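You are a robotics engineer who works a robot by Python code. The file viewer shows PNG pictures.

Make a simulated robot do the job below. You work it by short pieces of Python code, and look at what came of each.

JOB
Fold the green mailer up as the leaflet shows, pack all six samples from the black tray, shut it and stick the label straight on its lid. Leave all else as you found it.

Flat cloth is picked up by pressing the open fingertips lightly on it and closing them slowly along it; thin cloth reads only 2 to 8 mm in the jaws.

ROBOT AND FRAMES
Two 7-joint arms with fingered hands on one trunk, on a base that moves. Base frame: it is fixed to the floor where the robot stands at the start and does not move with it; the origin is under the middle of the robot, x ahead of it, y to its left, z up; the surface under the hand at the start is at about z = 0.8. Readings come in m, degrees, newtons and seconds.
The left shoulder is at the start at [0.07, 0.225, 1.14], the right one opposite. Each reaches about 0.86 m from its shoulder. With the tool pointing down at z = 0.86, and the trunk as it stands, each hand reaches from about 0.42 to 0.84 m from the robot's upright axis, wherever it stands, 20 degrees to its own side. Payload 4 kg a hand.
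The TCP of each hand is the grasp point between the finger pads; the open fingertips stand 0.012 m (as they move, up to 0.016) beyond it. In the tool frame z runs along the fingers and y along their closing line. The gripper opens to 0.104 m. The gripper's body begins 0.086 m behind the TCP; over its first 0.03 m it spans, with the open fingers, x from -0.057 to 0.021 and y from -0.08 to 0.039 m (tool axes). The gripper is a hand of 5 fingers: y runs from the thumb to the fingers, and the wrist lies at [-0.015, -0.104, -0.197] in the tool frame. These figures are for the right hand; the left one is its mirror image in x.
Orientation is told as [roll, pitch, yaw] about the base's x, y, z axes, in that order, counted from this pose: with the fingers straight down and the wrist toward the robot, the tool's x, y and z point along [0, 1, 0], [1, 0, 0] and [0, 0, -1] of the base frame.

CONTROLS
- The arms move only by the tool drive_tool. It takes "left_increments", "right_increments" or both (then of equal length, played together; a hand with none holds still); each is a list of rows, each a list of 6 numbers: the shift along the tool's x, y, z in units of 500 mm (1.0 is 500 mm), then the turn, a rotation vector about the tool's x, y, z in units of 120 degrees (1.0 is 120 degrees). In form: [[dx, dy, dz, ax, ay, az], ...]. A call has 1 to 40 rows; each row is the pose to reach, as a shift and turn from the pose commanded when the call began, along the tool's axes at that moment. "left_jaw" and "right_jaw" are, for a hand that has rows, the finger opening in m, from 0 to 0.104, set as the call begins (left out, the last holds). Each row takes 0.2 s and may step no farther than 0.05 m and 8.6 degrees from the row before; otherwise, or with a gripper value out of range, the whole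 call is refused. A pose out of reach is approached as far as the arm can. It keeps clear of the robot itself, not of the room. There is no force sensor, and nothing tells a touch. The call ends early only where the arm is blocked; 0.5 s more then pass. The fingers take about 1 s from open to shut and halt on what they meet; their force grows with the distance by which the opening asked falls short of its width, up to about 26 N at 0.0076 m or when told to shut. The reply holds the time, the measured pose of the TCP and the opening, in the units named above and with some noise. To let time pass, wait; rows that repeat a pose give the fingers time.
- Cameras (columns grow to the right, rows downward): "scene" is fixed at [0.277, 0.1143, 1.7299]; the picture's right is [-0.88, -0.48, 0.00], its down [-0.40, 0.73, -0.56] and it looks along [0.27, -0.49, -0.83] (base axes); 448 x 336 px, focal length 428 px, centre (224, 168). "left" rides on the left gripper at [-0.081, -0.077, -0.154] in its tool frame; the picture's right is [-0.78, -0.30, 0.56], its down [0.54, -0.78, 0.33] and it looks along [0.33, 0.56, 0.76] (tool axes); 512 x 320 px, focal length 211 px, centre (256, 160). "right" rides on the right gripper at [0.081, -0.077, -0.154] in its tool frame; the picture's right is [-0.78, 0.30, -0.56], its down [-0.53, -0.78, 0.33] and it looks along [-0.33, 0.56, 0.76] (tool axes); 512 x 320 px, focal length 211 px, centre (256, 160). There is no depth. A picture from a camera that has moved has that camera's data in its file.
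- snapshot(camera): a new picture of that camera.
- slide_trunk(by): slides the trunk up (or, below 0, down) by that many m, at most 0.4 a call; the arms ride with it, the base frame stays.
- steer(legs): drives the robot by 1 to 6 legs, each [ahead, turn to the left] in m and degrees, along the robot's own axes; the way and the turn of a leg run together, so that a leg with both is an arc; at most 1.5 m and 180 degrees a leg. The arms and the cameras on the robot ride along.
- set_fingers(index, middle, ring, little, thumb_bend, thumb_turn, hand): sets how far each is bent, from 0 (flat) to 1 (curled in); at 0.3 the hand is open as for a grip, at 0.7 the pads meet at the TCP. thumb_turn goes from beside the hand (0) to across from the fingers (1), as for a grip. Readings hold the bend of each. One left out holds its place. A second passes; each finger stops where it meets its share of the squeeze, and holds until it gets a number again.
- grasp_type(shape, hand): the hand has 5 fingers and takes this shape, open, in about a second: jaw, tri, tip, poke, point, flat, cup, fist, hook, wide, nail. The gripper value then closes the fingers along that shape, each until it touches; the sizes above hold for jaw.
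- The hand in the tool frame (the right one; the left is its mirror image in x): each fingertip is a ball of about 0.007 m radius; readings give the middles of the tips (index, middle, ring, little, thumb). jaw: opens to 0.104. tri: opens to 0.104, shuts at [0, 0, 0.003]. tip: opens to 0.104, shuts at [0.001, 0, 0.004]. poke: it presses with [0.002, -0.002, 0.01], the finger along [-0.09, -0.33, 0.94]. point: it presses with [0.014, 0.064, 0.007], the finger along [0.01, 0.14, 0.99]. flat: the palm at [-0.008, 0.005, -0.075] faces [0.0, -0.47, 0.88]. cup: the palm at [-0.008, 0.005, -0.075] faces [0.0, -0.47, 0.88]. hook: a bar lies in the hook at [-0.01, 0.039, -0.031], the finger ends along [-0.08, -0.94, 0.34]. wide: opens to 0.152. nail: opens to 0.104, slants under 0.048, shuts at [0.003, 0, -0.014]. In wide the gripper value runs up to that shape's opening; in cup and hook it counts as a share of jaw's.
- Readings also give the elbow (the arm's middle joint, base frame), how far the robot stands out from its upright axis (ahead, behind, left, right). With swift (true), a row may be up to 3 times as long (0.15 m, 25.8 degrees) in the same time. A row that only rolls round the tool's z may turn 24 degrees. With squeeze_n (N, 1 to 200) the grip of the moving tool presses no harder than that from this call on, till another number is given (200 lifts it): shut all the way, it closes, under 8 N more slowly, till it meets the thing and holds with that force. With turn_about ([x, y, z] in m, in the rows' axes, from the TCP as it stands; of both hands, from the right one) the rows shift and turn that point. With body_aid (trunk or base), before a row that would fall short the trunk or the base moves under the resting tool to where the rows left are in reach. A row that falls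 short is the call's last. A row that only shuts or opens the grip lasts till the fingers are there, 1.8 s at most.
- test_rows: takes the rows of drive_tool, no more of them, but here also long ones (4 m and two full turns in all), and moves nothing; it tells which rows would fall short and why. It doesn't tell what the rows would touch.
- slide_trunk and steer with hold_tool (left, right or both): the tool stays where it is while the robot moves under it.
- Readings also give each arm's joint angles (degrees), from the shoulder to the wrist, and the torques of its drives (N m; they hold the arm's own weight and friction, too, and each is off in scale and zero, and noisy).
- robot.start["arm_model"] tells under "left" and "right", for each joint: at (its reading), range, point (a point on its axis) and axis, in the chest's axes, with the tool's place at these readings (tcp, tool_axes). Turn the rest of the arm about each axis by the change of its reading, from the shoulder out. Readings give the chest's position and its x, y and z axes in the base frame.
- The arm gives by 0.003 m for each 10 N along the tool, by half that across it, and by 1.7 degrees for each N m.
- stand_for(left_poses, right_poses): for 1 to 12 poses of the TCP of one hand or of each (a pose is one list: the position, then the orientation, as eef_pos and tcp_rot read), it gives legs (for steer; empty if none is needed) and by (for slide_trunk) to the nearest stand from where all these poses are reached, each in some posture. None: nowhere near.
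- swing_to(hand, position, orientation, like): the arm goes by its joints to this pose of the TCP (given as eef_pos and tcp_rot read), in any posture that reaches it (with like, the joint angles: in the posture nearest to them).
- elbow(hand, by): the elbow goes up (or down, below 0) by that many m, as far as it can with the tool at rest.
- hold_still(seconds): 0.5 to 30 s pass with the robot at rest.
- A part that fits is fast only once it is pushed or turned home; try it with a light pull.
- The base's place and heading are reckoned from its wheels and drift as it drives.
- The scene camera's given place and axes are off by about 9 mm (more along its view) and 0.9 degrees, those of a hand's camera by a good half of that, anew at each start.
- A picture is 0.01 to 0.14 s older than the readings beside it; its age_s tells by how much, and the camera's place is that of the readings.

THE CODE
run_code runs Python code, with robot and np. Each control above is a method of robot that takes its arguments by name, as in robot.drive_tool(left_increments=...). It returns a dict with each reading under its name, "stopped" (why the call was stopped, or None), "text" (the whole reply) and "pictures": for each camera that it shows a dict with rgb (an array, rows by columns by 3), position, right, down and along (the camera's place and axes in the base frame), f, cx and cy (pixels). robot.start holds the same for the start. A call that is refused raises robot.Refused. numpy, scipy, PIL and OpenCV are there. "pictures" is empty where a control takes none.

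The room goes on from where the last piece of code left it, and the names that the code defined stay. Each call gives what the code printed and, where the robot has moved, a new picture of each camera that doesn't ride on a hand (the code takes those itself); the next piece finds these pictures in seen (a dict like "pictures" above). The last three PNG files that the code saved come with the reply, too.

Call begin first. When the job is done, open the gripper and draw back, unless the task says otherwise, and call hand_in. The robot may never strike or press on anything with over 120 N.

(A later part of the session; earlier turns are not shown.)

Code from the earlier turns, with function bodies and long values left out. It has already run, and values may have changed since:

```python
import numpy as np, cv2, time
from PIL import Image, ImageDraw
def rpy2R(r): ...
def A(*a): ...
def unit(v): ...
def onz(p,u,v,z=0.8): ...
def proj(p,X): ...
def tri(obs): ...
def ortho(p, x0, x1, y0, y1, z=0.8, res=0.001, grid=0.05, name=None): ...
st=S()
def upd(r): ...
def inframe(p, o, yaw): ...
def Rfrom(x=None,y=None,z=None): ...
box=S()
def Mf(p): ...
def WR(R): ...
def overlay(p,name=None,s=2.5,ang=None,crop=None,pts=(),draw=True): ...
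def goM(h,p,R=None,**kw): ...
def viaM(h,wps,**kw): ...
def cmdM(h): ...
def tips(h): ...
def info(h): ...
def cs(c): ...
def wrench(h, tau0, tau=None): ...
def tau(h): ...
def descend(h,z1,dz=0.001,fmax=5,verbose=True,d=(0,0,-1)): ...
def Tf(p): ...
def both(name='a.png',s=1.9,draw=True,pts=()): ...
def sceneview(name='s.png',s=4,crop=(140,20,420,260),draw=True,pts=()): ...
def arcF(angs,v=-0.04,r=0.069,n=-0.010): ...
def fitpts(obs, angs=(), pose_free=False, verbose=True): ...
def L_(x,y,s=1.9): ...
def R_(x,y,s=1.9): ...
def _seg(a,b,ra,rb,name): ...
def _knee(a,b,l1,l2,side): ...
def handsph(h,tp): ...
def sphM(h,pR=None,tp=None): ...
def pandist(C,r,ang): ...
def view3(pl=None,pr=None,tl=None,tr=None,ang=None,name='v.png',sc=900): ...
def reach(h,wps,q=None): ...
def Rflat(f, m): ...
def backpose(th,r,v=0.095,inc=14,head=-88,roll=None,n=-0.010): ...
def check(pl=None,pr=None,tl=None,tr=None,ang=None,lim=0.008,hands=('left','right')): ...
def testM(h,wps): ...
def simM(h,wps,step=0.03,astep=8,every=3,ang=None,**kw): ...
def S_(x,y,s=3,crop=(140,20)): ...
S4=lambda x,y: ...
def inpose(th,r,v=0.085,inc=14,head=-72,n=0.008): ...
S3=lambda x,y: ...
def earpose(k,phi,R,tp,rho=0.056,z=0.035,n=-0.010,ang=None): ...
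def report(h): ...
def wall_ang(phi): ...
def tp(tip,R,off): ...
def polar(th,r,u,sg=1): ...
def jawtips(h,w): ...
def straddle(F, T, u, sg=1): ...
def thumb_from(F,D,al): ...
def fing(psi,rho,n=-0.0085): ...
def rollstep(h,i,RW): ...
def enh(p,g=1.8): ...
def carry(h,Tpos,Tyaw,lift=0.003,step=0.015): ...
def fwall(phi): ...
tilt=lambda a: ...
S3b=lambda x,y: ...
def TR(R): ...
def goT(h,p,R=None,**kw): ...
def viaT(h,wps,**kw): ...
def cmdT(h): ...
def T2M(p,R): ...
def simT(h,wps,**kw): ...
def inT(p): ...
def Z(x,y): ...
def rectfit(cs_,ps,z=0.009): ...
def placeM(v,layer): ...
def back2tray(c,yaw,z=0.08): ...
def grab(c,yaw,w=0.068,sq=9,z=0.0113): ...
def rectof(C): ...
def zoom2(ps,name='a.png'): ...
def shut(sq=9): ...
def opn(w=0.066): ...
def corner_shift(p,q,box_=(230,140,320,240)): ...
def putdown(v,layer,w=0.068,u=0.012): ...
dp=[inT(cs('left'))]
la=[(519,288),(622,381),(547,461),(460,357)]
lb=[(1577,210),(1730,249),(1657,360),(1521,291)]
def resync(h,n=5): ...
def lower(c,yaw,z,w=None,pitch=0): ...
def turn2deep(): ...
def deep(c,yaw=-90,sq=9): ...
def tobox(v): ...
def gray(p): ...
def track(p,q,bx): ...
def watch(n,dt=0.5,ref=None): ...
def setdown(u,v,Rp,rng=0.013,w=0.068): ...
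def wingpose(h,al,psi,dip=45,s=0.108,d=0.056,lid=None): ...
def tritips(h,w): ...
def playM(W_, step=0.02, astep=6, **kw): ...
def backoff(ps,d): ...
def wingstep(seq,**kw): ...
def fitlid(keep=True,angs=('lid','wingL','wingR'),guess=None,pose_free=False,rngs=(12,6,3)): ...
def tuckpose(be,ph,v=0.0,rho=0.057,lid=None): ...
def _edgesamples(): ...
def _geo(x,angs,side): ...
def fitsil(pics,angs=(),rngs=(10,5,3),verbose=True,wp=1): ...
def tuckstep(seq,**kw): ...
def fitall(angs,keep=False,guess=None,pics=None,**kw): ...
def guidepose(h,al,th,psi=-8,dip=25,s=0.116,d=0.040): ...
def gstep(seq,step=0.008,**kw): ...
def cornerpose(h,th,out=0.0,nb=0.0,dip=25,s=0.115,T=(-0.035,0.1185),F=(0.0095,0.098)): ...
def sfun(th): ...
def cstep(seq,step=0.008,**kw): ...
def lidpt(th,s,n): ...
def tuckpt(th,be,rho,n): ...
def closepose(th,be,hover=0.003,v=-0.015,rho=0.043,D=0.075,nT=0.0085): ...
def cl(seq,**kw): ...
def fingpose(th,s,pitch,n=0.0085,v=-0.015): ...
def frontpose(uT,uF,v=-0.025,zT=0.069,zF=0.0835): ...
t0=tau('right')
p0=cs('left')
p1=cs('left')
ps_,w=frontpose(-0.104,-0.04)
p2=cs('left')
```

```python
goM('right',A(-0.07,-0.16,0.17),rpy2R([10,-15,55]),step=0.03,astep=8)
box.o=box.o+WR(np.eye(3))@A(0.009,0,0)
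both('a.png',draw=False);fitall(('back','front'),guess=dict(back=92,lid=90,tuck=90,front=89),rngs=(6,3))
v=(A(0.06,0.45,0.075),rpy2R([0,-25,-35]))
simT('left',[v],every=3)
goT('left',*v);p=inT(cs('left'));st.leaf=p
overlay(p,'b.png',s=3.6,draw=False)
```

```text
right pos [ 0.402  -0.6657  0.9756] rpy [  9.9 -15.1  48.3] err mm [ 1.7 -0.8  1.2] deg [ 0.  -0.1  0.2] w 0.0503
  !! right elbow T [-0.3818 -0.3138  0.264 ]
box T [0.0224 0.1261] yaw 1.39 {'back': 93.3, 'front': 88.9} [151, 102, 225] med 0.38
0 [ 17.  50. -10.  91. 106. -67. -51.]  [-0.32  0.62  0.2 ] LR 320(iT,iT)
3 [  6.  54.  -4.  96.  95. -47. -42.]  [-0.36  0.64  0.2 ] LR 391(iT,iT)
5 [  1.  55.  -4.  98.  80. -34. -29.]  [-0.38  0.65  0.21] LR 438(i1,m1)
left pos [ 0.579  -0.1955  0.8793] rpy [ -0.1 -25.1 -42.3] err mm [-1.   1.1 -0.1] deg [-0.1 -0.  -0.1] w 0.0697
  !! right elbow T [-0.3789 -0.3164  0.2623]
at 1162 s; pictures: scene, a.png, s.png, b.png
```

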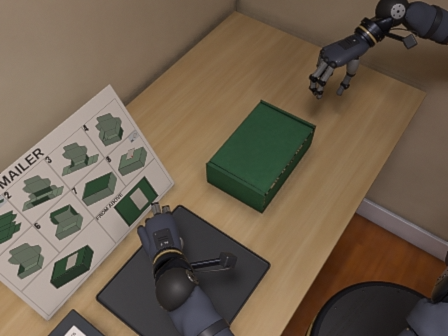

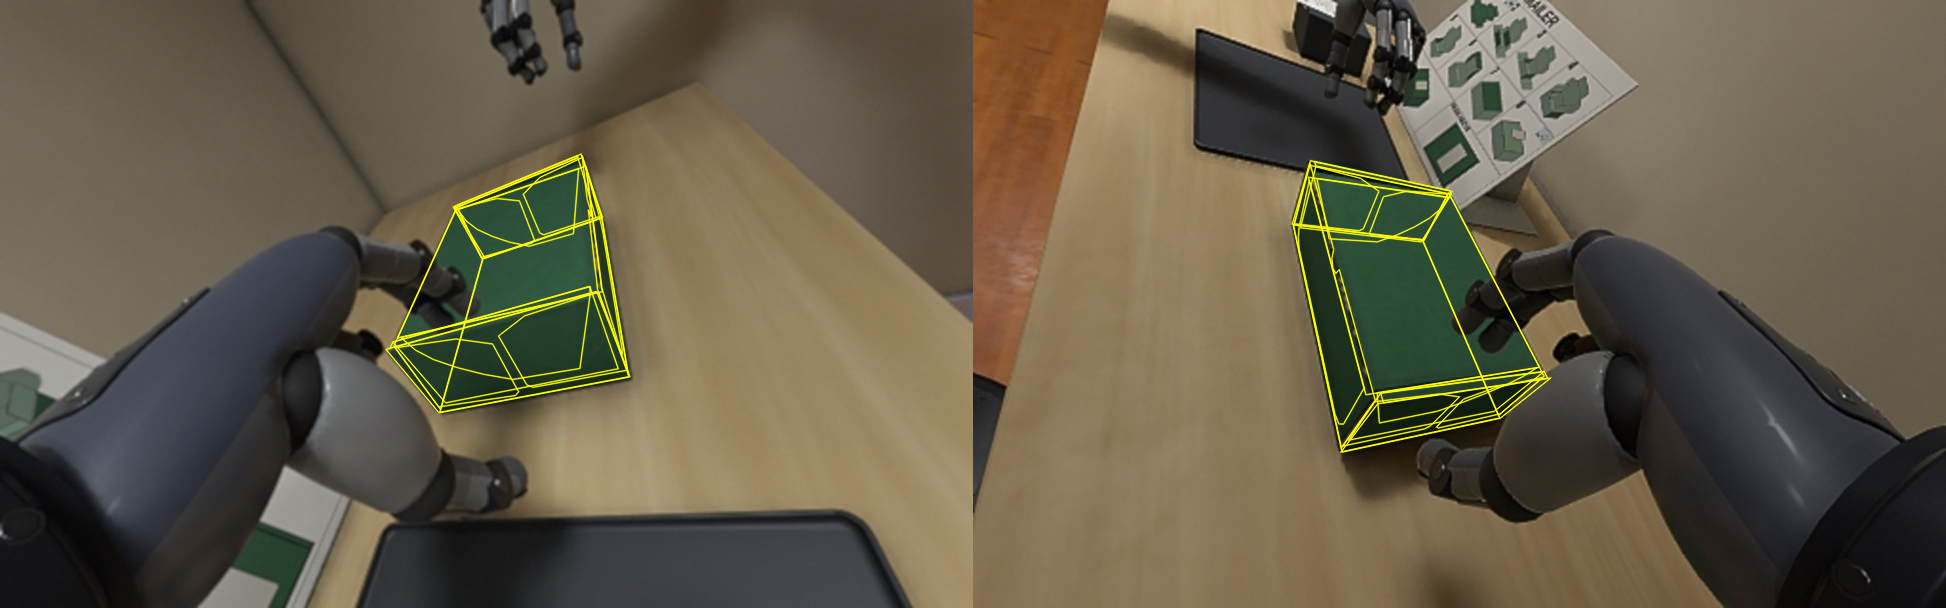

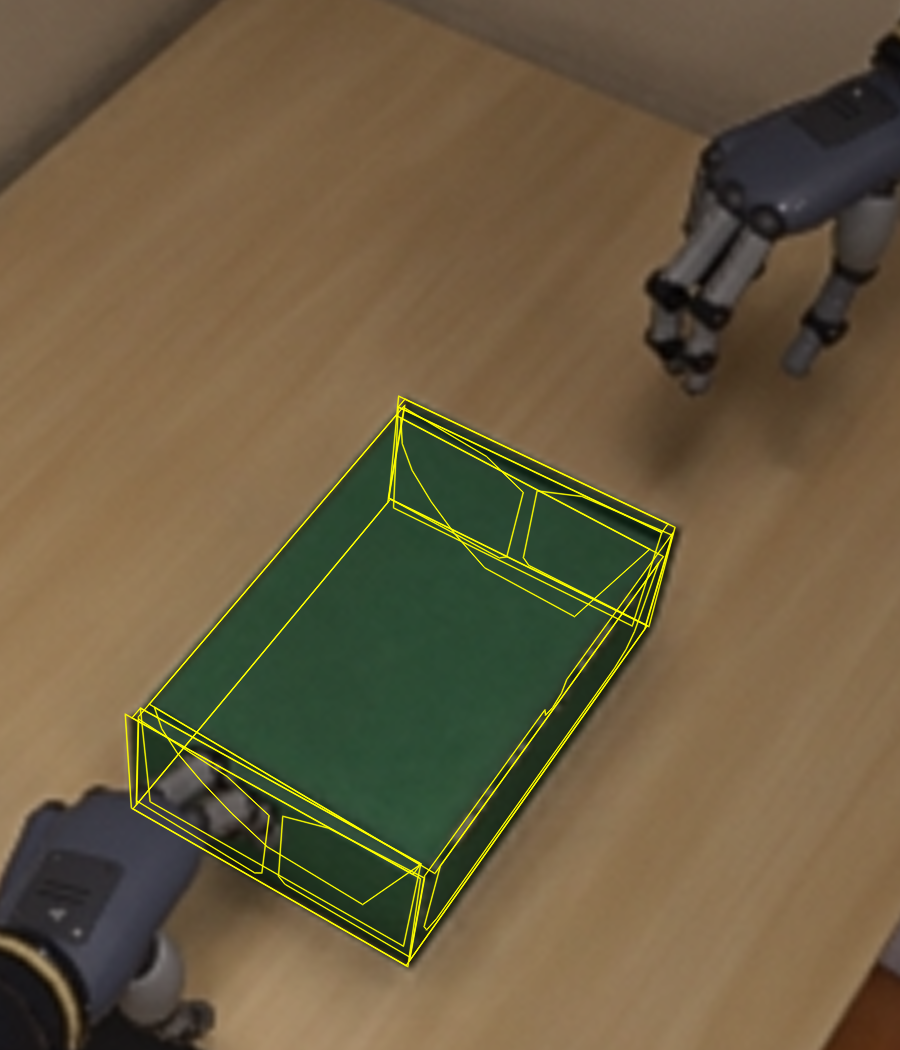

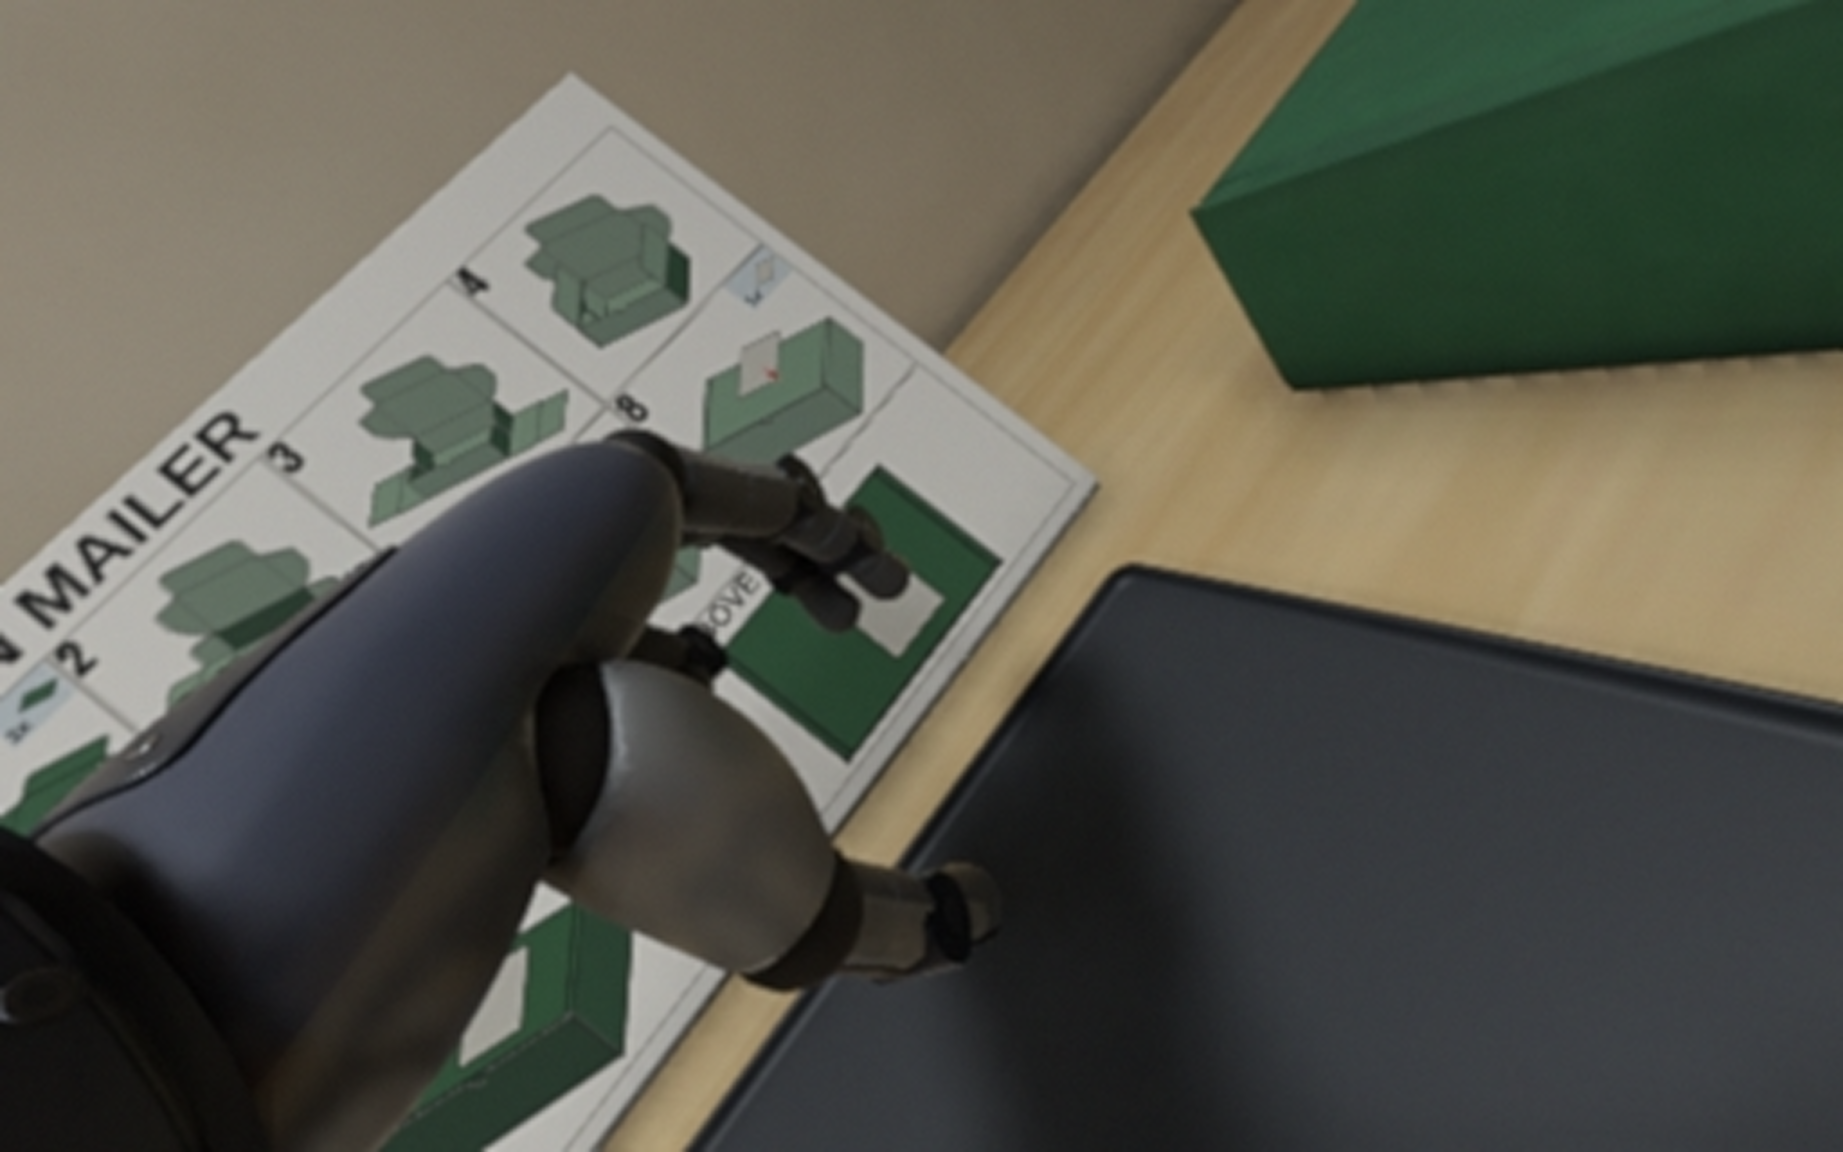

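```python
upd(robot.elbow(hand='right',by=-0.09));print(Tf(st.r['right_elbow']))
v=(A(0.075,0.53,0.075),rpy2R([0,-20,-35]));print(check(pl=T2M(*v),hands=['left']))
goT('left',*v);p=inT(cs('left'));st.leaf=p
overlay(enh(p,1.3),'b.png',s=8,crop=(170,60,370,200),draw=False)
```

```text
[-0.3658 -0.2353  0.1728]
LR 511(cam,iT)
left pos [ 0.6032 -0.12    0.8815] rpy [ -0.  -20.5 -42.4] err mm [-1.7 -0.9  2.1] deg [-0.3 -0.4 -0.2] w 0.0697
at 1165 s; pictures: scene, b.png
```

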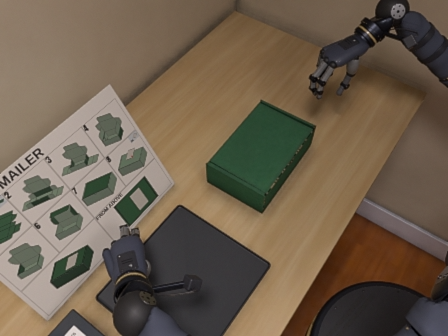

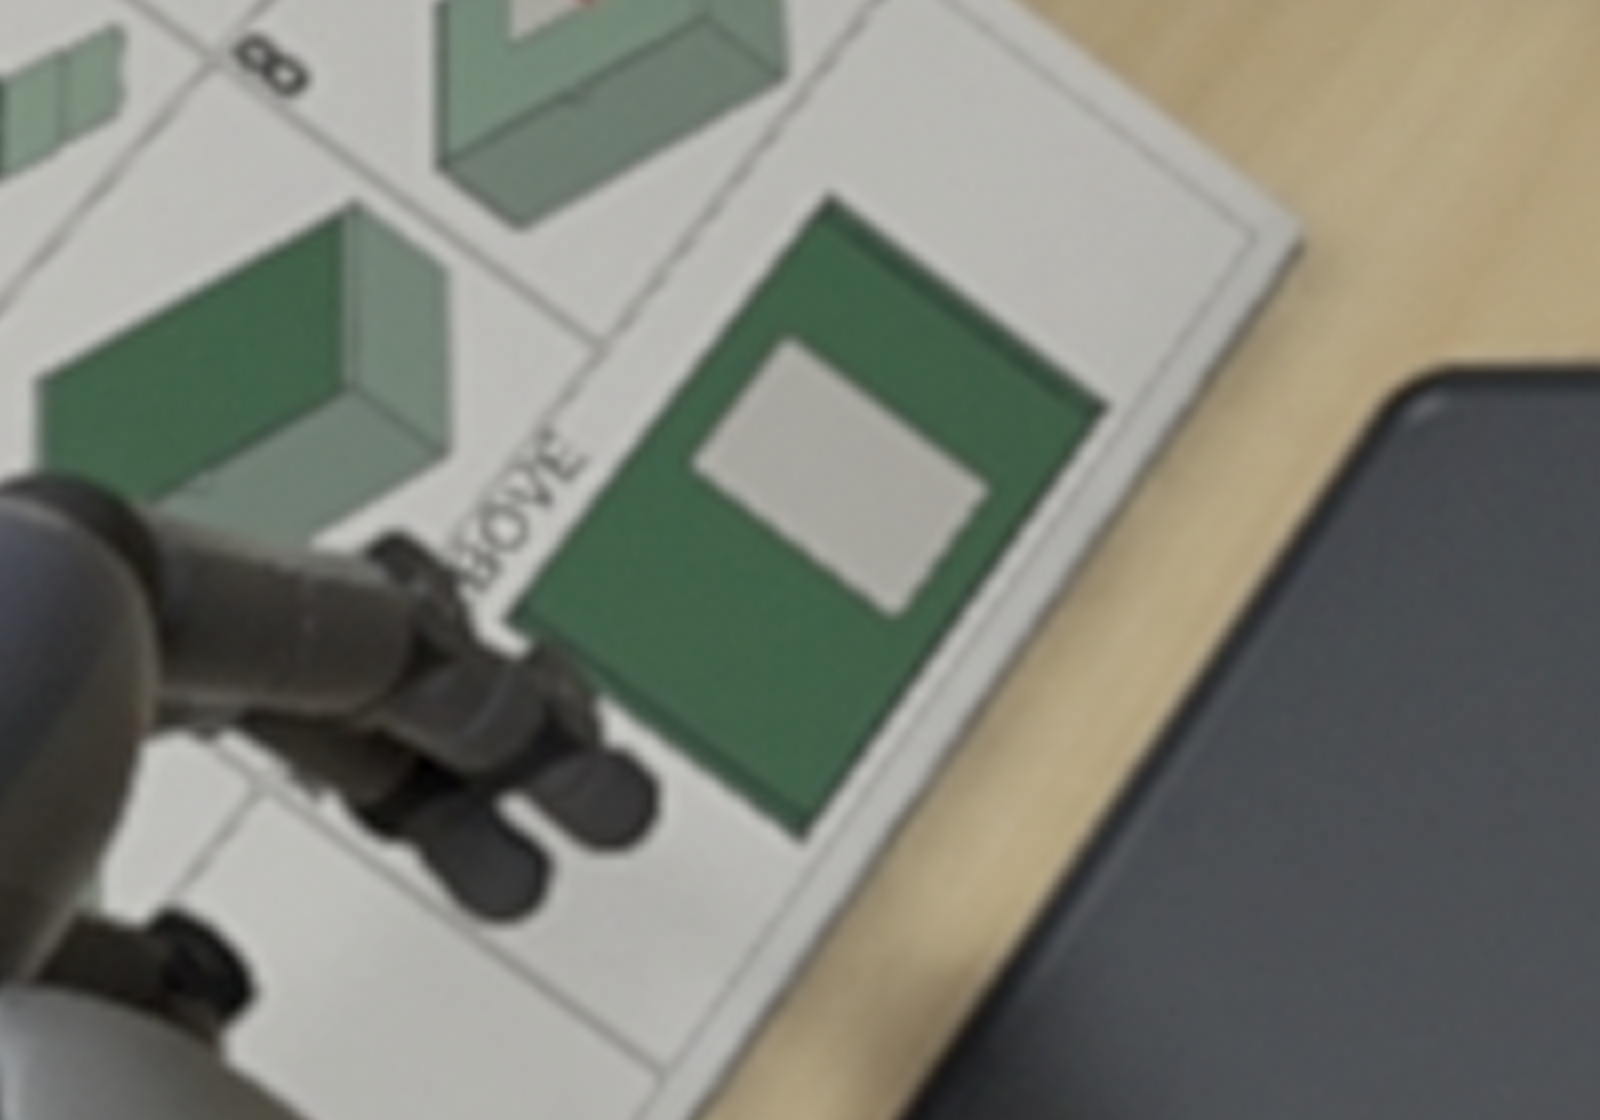

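```python
src=np.float32([(505,618),(831,192),(1111,406),(803,843)]);dst=np.float32([(0.083,0.127),(0.083,-0.127),(-0.083,-0.127),(-0.083,0.127)])
Hm=cv2.getPerspectiveTransform(src,dst)
Lc=cv2.perspectiveTransform(np.float32([[(692,464),(790,335),(990,490),(895,620)]]),Hm)[0];print(Lc,Lc.mean(0))
# label corners from all three views
lc=[(938,537),(1074,546),(925,720),(826,653)]
LAB=np.array([tri([(dp[0],*L_(*a)),(dp[1],*R_(*b)),(dp[2],c[0]/3.6,c[1]/3.6)])[0] for a,b,c in zip(la,lb,lc)]);print(LAB);rectof(LAB)
for a in (30,40):
    R=rpy2R([0,-(90-a),0])
    wps=[(A(0.0,0.58,0.15),rpy2R([0,-30,-20])),(A(-0.08,0.741,0.12),R),(A(-0.07,0.741,0.08),R),(A(-0.022,0.741,0.073),R),(A(-0.05,0.741,0.13),R),(A(-0.04,0.42,0.15),R),(A(-0.022,0.107,0.14),R),(A(-0.022,0.107,0.10),R)]
    print(a);simT('left',wps,every=4,lim=0.01);print(testM('left',[T2M(*w) for w in wps]))
```

```text
[[ 0.0581  0.019 ]
 [ 0.0579 -0.0585]
 [-0.0595 -0.0575]
 [-0.0586  0.0197]] [-0.0005 -0.0193]
[[ 0.0805  0.7025  0.0753]
 [-0.0336  0.7037  0.0746]
 [-0.0311  0.7802  0.0707]
 [ 0.0822  0.7799  0.0749]]
[0.0245 0.7416] -0.4 0.1137 0.077
30
0 [ -6.  61.   8.  92.  93. -39. -37.]  [-0.39  0.68  0.24] LR 518(cam,iT)
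4 [-36.  50.  41. 108.  89. -30. -32.]  [-0.5   0.67  0.22] LR 560(cam,iT)
8 [-27.  27.  53. 100. 111. -36. -72.]  [-0.54  0.57  0.13] LR 629(cam,iT)
12 [-16.  19.  59.  84. 121. -47. -94.]  [-0.5   0.52  0.1 ] LR 664(cam,iT)
16 [-15.  23.  57.  87. 118. -42. -88.]  [-0.49  0.54  0.1 ] LR 653(cam,iT)
20 [-22.  16.  50. 107. 111. -29. -78.]  [-0.53  0.51  0.1 ] LR 569(cam,iT)
24 [-30.  15.  31. 122.  87.  -7. -59.]  [-0.57  0.51  0.11] LR 458(cam,iT)
28 [-21.  -9.  23. 131.  52. -17. -49.]  [-0.56  0.36  0.08] LR 349(cam,iT)
32 [-21. -20.   5. 128.  19.  -9. -36.]  [-0.56  0.3   0.1 ] LR 249(cam,iT)
36 [-17. -20. -15. 118. -88. -15.  62.]  [-0.54  0.29  0.09] LR 164(cam,iT)
40 [  -9.  -17.  -27.  103. -104.  -32.   79.]  [-0.5   0.29  0.08] LR 87(i1,iT) | l-front:t2-7,t1-6 | l-lid:t2-2,tT-2,t1-1 | l-tuck:t1+0,t2+1
41 [  -8.  -15.  -28.  100. -107.  -34.   84.]  [-0.5   0.3   0.08] LR 88(i1,iT) | l-front:t2-8,t1-5 | l-lid:t1+3,t2+4,tT+5 | l-tuck:t2-7,t1-6
every row is in reach
40
0 [ -6.  61.   8.  92.  93. -39. -37.]  [-0.39  0.68  0.24] LR 518(cam,iT)
4 [-36.  51.  41. 109.  87. -31. -29.]  [-0.5   0.67  0.23] LR 560(cam,iT)
8 [-34.  33.  51. 102. 104. -32. -58.]  [-0.55  0.61  0.16] LR 627(cam,iT)
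12 [-23.  24.  55.  90. 112. -39. -79.]  [-0.53  0.56  0.12] LR 660(cam,iT)
16 [-23.  29.  52.  92. 109. -34. -71.]  [-0.51  0.58  0.13] LR 650(cam,iT)
20 [-35.  29.  44. 111.  94. -17. -49.]  [-0.56  0.59  0.15] LR 567(cam,iT)
24 [-25.  12.  36. 127.  49. -26. -22.]  [-0.55  0.49  0.1 ] LR 456(cam,iT)
28 [-17.  -8.  23. 136.  26. -33. -24.]  [-0.54  0.37  0.08] LR 347(cam,iT)
32 [-18. -20.   3. 133.  -5. -26. -14.]  [-0.54  0.29  0.09] LR 246(cam,iT)
36 [-14. -20. -17. 123. -55. -28.  28.]  [-0.53  0.29  0.09] LR 159(cam,iT)
40 [ -8. -19. -28. 108. -79. -37.  53.]  [-0.49  0.28  0.09] LR 87(palm,iT) | l-front:t2-2,t1+3,tT+8 | l-lid:tT+2,t2+3,t1+9 | l-tuck:t2+8
41 [ -8. -18. -27. 105. -83. -36.  59.]  [-0.5   0.29  0.08] LR 85(palm,iT) | l-front:t2-7,t1+1,tT+7 | l-lid:t2-2,tT+1,t1+3 | l-tuck:t2-6,t1+0,tT+8
every row is in reach
at 1165 s; pictures: scene
```

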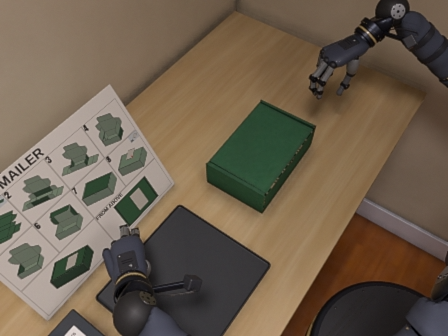

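```python
RL=rpy2R([0,-57,-0.4])
viaT('left',[(A(0.0,0.57,0.13),rpy2R([0,-30,-20])),(A(-0.08,0.70,0.13),rpy2R([0,-45,-5])),(A(-0.075,0.742,0.095),RL),(A(-0.065,0.742,0.076),RL)],step=0.025,astep=6,jaw=0.036)
info('left');print(check(hands=['left'],lim=0.02),Tf(tips('left'))[[0,1,4]])
p=inT(cs('left'));dp.append(p)
im=overlay(enh(p,1.2),s=3.6,draw=False)
for X in LAB: uv=proj(p,X)*3.6;cv2.circle(im,(int(uv[0]),int(uv[1])),5,(255,0,255),1)
Image.fromarray(im).save('a.png')
```

```text
left pos [0.4924 0.1095 0.8803] rpy [  0.1 -57.2  -8. ] err mm [-0.3  0.7 -0.1] deg [ 0.  -0.2 -0.3] w 0.0359
left q [-16.  20.  59.  84. 117. -47. -90.] elbowM [-0.5115  0.417   0.0999] tcpM [-0.0728  0.6186  0.0759]
LR 664(cam,iT) [[-0.0484  0.7333  0.095 ]
 [-0.049   0.7515  0.0943]
 [-0.0767  0.7431  0.0523]]
at 1168 s; pictures: scene, a.png
```

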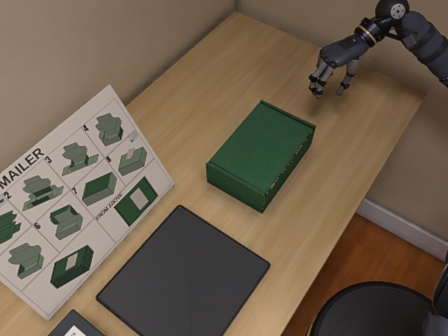

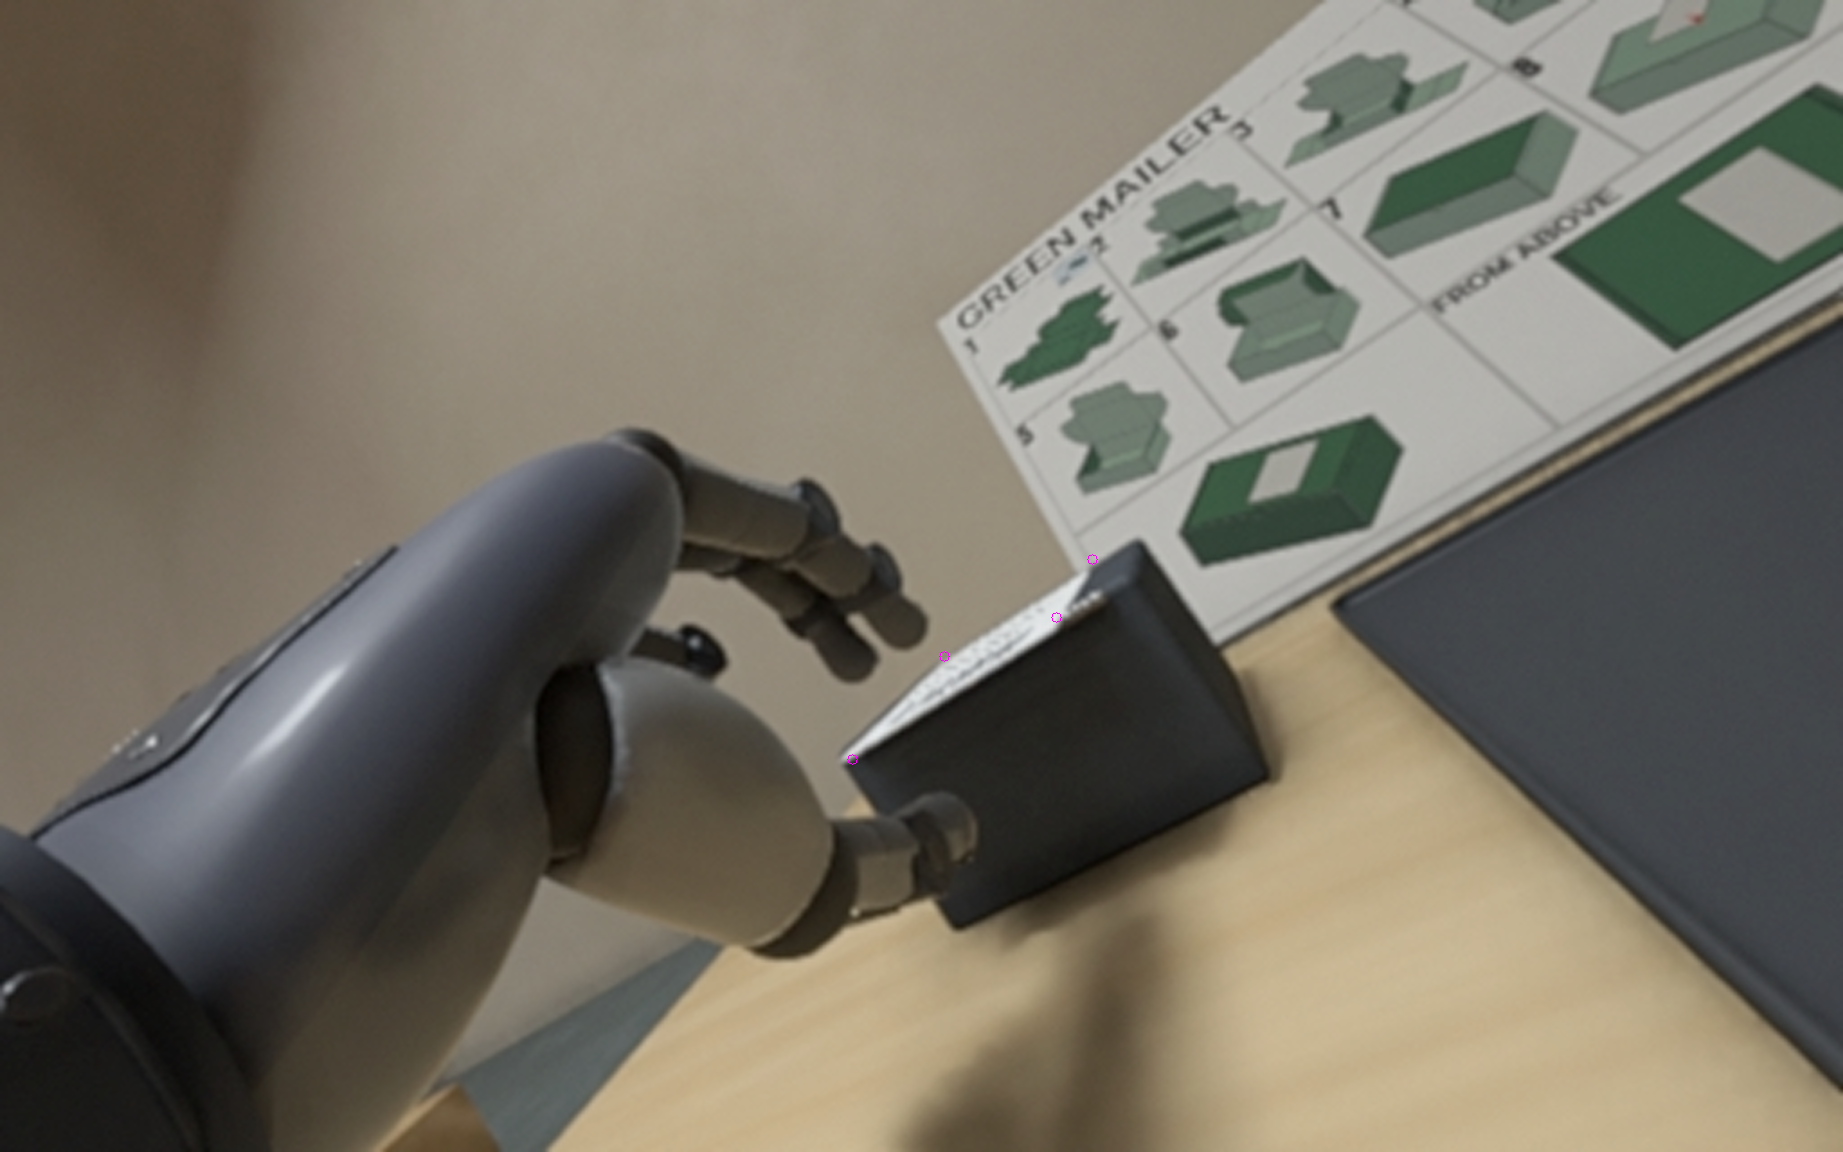

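```python
import inspect
info('left'); info('right')
print(LAB)
p=cs('left')
from PIL import Image
Image.fromarray(p['rgb']).resize((1024,640),Image.BICUBIC).save('l.png')
```

```text
left q [-16.  20.  59.  84. 117. -47. -90.] elbowM [-0.5115  0.417   0.0999] tcpM [-0.0728  0.6186  0.0759]
right q [ 38.  28. -20.  96.  81. -85. -30.] elbowM [-0.3993 -0.355   0.1766] tcpM [-0.084  -0.1617  0.1708]
[[ 0.0805  0.7025  0.0753]
 [-0.0336  0.7037  0.0746]
 [-0.0311  0.7802  0.0707]
 [ 0.0822  0.7799  0.0749]]
at 1168 s; pictures: l.png
```

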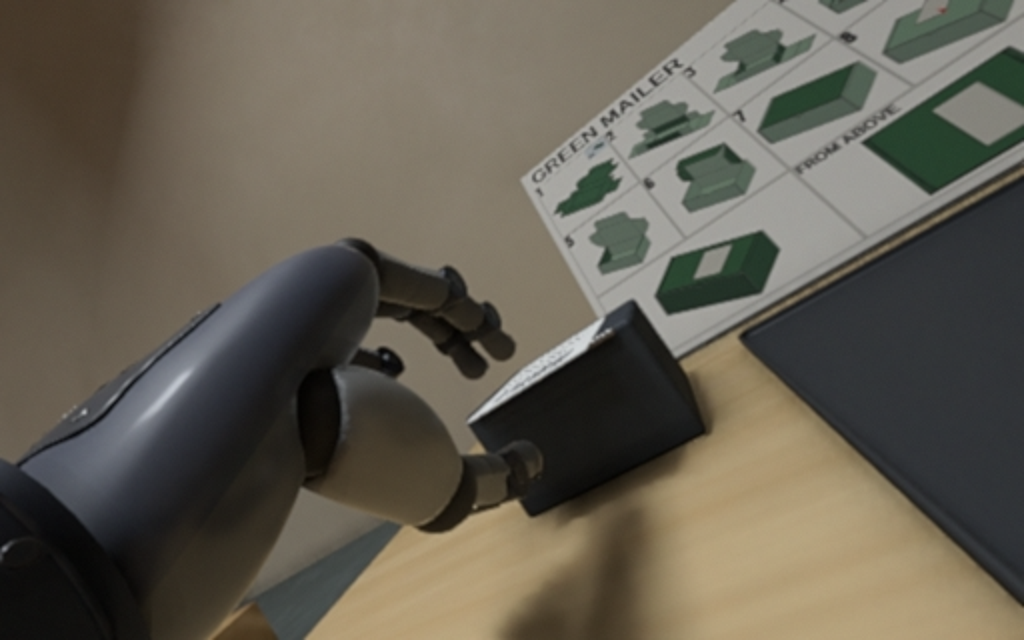

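```python
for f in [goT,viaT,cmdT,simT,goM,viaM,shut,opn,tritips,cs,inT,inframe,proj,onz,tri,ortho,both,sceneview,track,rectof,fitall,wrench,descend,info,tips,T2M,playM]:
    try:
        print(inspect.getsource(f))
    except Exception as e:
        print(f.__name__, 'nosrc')
print(RL)
print(np.round(tips('left'),4))
print(cmdT('left'))
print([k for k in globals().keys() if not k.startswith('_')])
```

```text
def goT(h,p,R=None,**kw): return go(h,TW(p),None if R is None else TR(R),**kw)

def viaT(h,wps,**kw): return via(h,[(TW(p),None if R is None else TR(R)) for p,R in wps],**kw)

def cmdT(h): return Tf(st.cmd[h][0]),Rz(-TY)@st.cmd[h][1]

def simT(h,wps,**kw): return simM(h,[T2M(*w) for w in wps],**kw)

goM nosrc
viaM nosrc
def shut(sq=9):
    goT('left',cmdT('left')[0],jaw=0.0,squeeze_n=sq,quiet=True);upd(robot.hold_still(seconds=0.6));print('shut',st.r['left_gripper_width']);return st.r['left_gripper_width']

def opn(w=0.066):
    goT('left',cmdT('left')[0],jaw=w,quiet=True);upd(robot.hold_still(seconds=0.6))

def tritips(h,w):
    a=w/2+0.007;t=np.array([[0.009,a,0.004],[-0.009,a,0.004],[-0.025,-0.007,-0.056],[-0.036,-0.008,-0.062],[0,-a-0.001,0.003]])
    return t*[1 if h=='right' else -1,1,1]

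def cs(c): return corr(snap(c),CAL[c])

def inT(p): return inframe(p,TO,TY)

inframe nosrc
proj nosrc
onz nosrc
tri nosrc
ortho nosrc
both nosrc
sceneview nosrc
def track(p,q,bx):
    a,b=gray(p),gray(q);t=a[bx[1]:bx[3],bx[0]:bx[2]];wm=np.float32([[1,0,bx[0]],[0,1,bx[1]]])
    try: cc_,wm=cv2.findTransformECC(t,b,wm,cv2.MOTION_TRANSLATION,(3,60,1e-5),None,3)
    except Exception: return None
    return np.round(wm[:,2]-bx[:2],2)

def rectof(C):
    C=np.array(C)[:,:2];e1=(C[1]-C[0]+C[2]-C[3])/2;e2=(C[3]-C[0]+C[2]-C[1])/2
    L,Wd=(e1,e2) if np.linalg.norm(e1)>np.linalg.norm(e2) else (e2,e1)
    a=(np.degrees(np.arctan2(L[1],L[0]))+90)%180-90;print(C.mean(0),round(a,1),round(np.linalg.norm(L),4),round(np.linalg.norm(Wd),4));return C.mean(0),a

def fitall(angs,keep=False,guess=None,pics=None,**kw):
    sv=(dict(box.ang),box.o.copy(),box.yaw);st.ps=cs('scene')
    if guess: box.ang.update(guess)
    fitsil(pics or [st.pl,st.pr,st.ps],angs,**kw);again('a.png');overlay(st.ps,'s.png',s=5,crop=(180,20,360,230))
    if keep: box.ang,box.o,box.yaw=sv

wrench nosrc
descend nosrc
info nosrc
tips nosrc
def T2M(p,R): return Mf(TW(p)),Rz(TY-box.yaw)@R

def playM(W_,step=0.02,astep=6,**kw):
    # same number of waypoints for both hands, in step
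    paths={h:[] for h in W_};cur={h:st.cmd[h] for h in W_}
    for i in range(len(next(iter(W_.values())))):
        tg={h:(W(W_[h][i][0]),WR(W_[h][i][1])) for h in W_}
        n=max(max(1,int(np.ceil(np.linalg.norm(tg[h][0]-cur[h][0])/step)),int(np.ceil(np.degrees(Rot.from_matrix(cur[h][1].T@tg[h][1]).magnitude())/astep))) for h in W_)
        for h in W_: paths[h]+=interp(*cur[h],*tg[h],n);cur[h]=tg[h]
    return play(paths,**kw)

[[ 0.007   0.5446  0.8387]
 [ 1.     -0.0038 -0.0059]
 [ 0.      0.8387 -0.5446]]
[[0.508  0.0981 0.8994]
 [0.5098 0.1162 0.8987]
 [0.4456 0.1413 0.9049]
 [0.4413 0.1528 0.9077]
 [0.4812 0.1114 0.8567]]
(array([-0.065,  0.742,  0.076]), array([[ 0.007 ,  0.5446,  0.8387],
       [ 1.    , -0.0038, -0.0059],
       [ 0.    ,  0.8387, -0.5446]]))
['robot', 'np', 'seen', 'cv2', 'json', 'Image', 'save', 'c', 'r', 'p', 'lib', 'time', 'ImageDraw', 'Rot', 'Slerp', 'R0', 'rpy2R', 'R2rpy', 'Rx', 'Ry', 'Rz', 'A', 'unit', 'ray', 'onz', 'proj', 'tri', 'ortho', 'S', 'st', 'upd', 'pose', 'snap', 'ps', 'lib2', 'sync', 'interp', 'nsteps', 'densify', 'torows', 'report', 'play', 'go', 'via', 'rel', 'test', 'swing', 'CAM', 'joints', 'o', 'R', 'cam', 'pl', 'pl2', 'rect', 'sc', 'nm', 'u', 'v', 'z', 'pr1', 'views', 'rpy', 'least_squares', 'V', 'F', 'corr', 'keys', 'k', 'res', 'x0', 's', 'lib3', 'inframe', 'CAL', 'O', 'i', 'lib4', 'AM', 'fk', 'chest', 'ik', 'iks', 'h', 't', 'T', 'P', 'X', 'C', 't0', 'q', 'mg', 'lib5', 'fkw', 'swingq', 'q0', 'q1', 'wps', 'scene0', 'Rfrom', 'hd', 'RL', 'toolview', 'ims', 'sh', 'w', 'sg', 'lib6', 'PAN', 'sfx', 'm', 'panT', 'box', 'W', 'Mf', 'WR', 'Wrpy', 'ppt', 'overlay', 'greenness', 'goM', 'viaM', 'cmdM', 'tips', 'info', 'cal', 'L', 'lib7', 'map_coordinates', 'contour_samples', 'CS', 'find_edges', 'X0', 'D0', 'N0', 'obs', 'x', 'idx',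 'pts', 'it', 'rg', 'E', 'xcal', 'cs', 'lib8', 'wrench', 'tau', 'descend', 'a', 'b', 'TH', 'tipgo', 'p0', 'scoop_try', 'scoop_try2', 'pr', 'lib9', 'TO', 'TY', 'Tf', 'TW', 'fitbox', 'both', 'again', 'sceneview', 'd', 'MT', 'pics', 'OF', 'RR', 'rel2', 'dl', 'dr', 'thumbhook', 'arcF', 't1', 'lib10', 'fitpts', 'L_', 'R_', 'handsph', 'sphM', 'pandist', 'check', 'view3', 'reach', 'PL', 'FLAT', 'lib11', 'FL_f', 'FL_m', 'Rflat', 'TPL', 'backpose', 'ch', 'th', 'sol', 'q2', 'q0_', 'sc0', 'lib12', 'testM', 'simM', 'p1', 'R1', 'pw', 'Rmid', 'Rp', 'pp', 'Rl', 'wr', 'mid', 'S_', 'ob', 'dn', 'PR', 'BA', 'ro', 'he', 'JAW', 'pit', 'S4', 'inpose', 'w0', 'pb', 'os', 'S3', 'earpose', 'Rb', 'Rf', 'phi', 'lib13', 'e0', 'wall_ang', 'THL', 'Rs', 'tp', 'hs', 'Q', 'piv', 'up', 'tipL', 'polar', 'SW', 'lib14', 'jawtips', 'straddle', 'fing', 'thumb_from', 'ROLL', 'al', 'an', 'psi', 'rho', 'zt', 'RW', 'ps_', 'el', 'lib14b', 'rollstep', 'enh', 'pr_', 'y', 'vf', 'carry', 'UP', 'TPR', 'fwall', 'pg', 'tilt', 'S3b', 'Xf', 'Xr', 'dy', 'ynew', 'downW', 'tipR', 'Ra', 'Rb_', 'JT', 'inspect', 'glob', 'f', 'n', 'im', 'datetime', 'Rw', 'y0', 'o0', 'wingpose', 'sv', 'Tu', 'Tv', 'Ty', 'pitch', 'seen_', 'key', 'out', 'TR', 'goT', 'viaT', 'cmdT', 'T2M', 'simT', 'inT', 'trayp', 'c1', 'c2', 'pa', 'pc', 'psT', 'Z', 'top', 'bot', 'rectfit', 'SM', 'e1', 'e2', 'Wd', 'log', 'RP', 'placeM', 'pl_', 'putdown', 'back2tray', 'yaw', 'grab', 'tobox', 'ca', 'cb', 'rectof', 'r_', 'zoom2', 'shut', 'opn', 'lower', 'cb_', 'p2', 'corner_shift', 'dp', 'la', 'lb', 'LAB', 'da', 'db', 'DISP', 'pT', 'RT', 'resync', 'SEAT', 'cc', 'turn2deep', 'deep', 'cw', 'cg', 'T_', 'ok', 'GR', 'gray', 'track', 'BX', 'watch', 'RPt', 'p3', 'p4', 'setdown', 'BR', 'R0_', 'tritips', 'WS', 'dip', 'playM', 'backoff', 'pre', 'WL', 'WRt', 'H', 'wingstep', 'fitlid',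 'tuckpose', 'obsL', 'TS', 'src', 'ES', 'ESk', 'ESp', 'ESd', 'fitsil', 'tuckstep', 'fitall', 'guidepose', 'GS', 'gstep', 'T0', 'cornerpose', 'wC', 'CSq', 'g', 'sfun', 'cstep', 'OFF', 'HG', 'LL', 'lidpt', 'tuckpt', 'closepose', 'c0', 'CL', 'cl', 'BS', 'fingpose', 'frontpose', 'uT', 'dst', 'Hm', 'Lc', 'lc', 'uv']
at 1168 s; pictures: none, as the robot has not moved
```

```python
def showT(p,pts,name,crop=None,s=4,g=1.4):
    q=inT(p); im=Image.fromarray(p['rgb'])
    a=(255*(np.asarray(im)/255.)**(1/g)).astype(np.uint8); im=Image.fromarray(a)
    if crop is None: crop=(0,0,im.width,im.height)
    im=im.crop(crop).resize((int((crop[2]-crop[0])*s),int((crop[3]-crop[1])*s)),Image.BICUBIC); d=ImageDraw.Draw(im)
    for X in pts:
        u,v=np.ravel(proj(q,A(X)))[:2]; x=(u+0.5-crop[0])*s; y=(v+0.5-crop[1])*s
        d.ellipse([x-3,y-3,x+3,y+3],outline=(255,0,0))
    if name: im.save(name)
    return im
goT('left',[-0.040,0.742,0.0755],RL,step=0.008)
p=cs('left')
showT(p,list(LAB)+[Tf(t) for t in tips('left')[[0,1,4]]],'l.png',crop=(180,110,400,290),s=6)
print([np.round(Tf(t),4) for t in tips('left')])
```

```text
left pos [0.5179 0.1064 0.8789] rpy [ -0.  -57.   -7.9] err mm [ 0.4  0.8 -1. ] deg [-0.  -0.  -0.3] w 0.0359
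[array([-0.0226,  0.7335,  0.0935]), array([-0.0232,  0.7516,  0.0929]), array([-0.09  ,  0.7685,  0.0993]), array([-0.0958,  0.7794,  0.102 ]), array([-0.0511,  0.7432,  0.051 ])]
at 1169 s; pictures: scene, l.png
```

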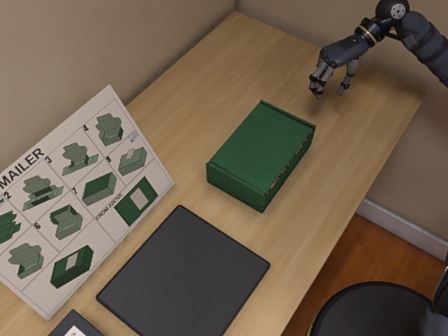

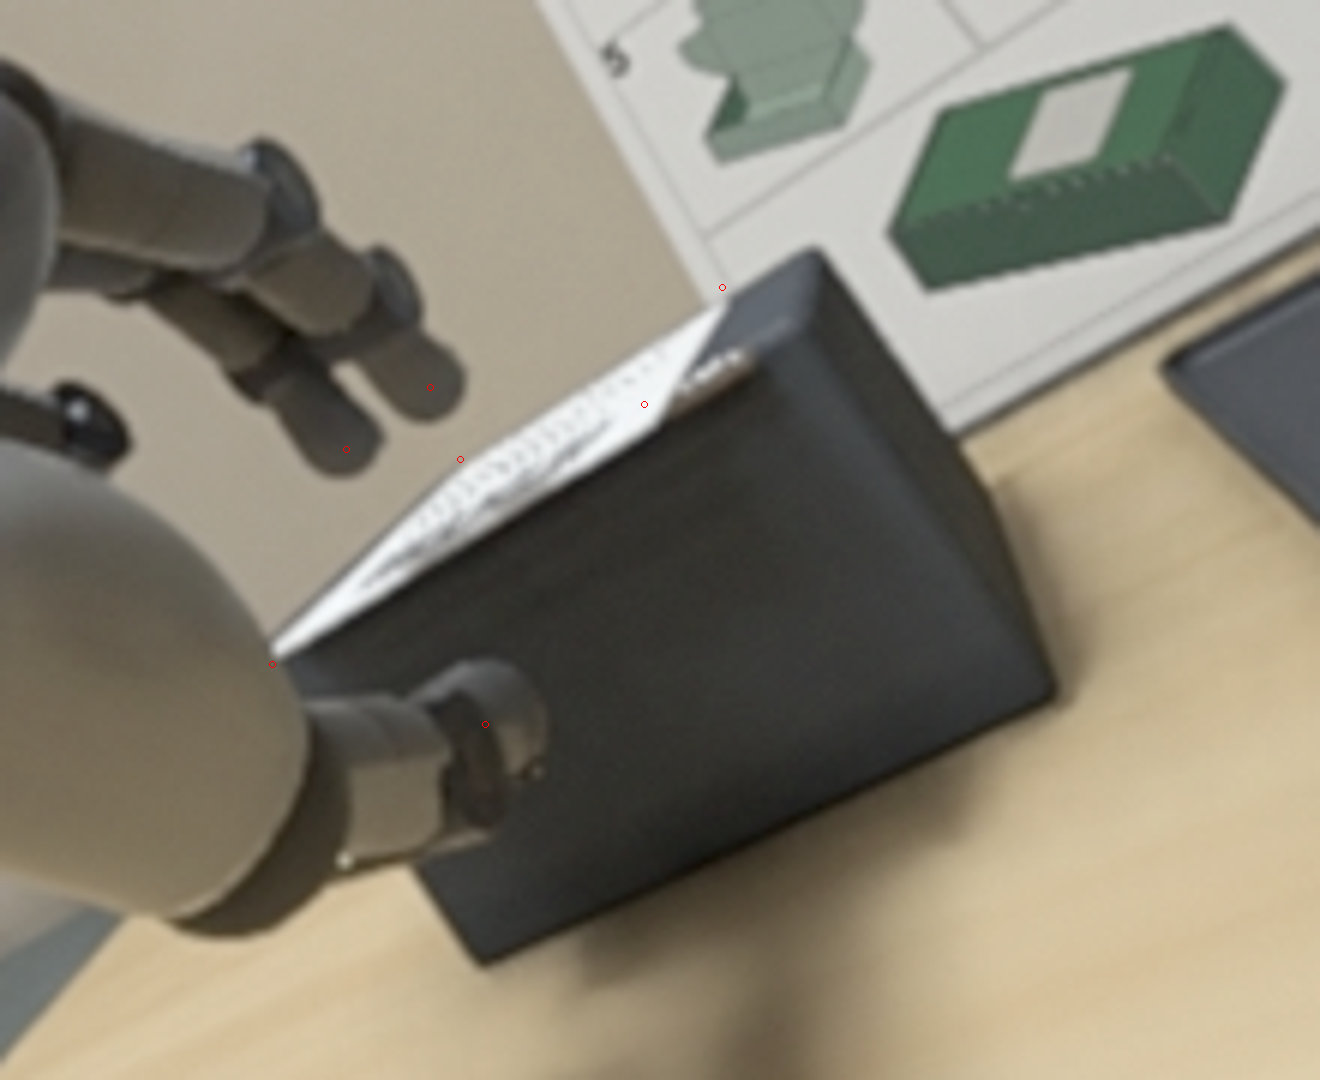

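```python
goT('left',[-0.020,0.742,0.0755],RL,step=0.006)
goT('left',[-0.020,0.742,0.0755],RL,jaw=0.016)
upd(robot.hold_still(seconds=0.5))
p=cs('left');pA=p
showT(p,list(LAB)+[Tf(t) for t in tips('left')[[0,1,4]]],'l.png',crop=(180,90,400,270),s=6)
print([np.round(Tf(t),4) for t in tips('left')])
```

```text
left pos [0.5382 0.1057 0.878 ] rpy [  0.  -57.1  -7.8] err mm [ 0.9  2.6 -1.9] deg [-0.  -0.1 -0.2] w 0.0359
left pos [0.5378 0.1058 0.8779] rpy [ -0.  -57.   -7.9] err mm [ 0.5  2.7 -2. ] deg [-0.  -0.  -0.3] w 0.0142
[array([-0.008 ,  0.7361,  0.084 ]), array([-0.0085,  0.7537,  0.0847]), array([-0.069 ,  0.7702,  0.0976]), array([-0.0759,  0.7813,  0.101 ]), array([-0.026 ,  0.7451,  0.0579])]
at 1172 s; pictures: scene, l.png
```

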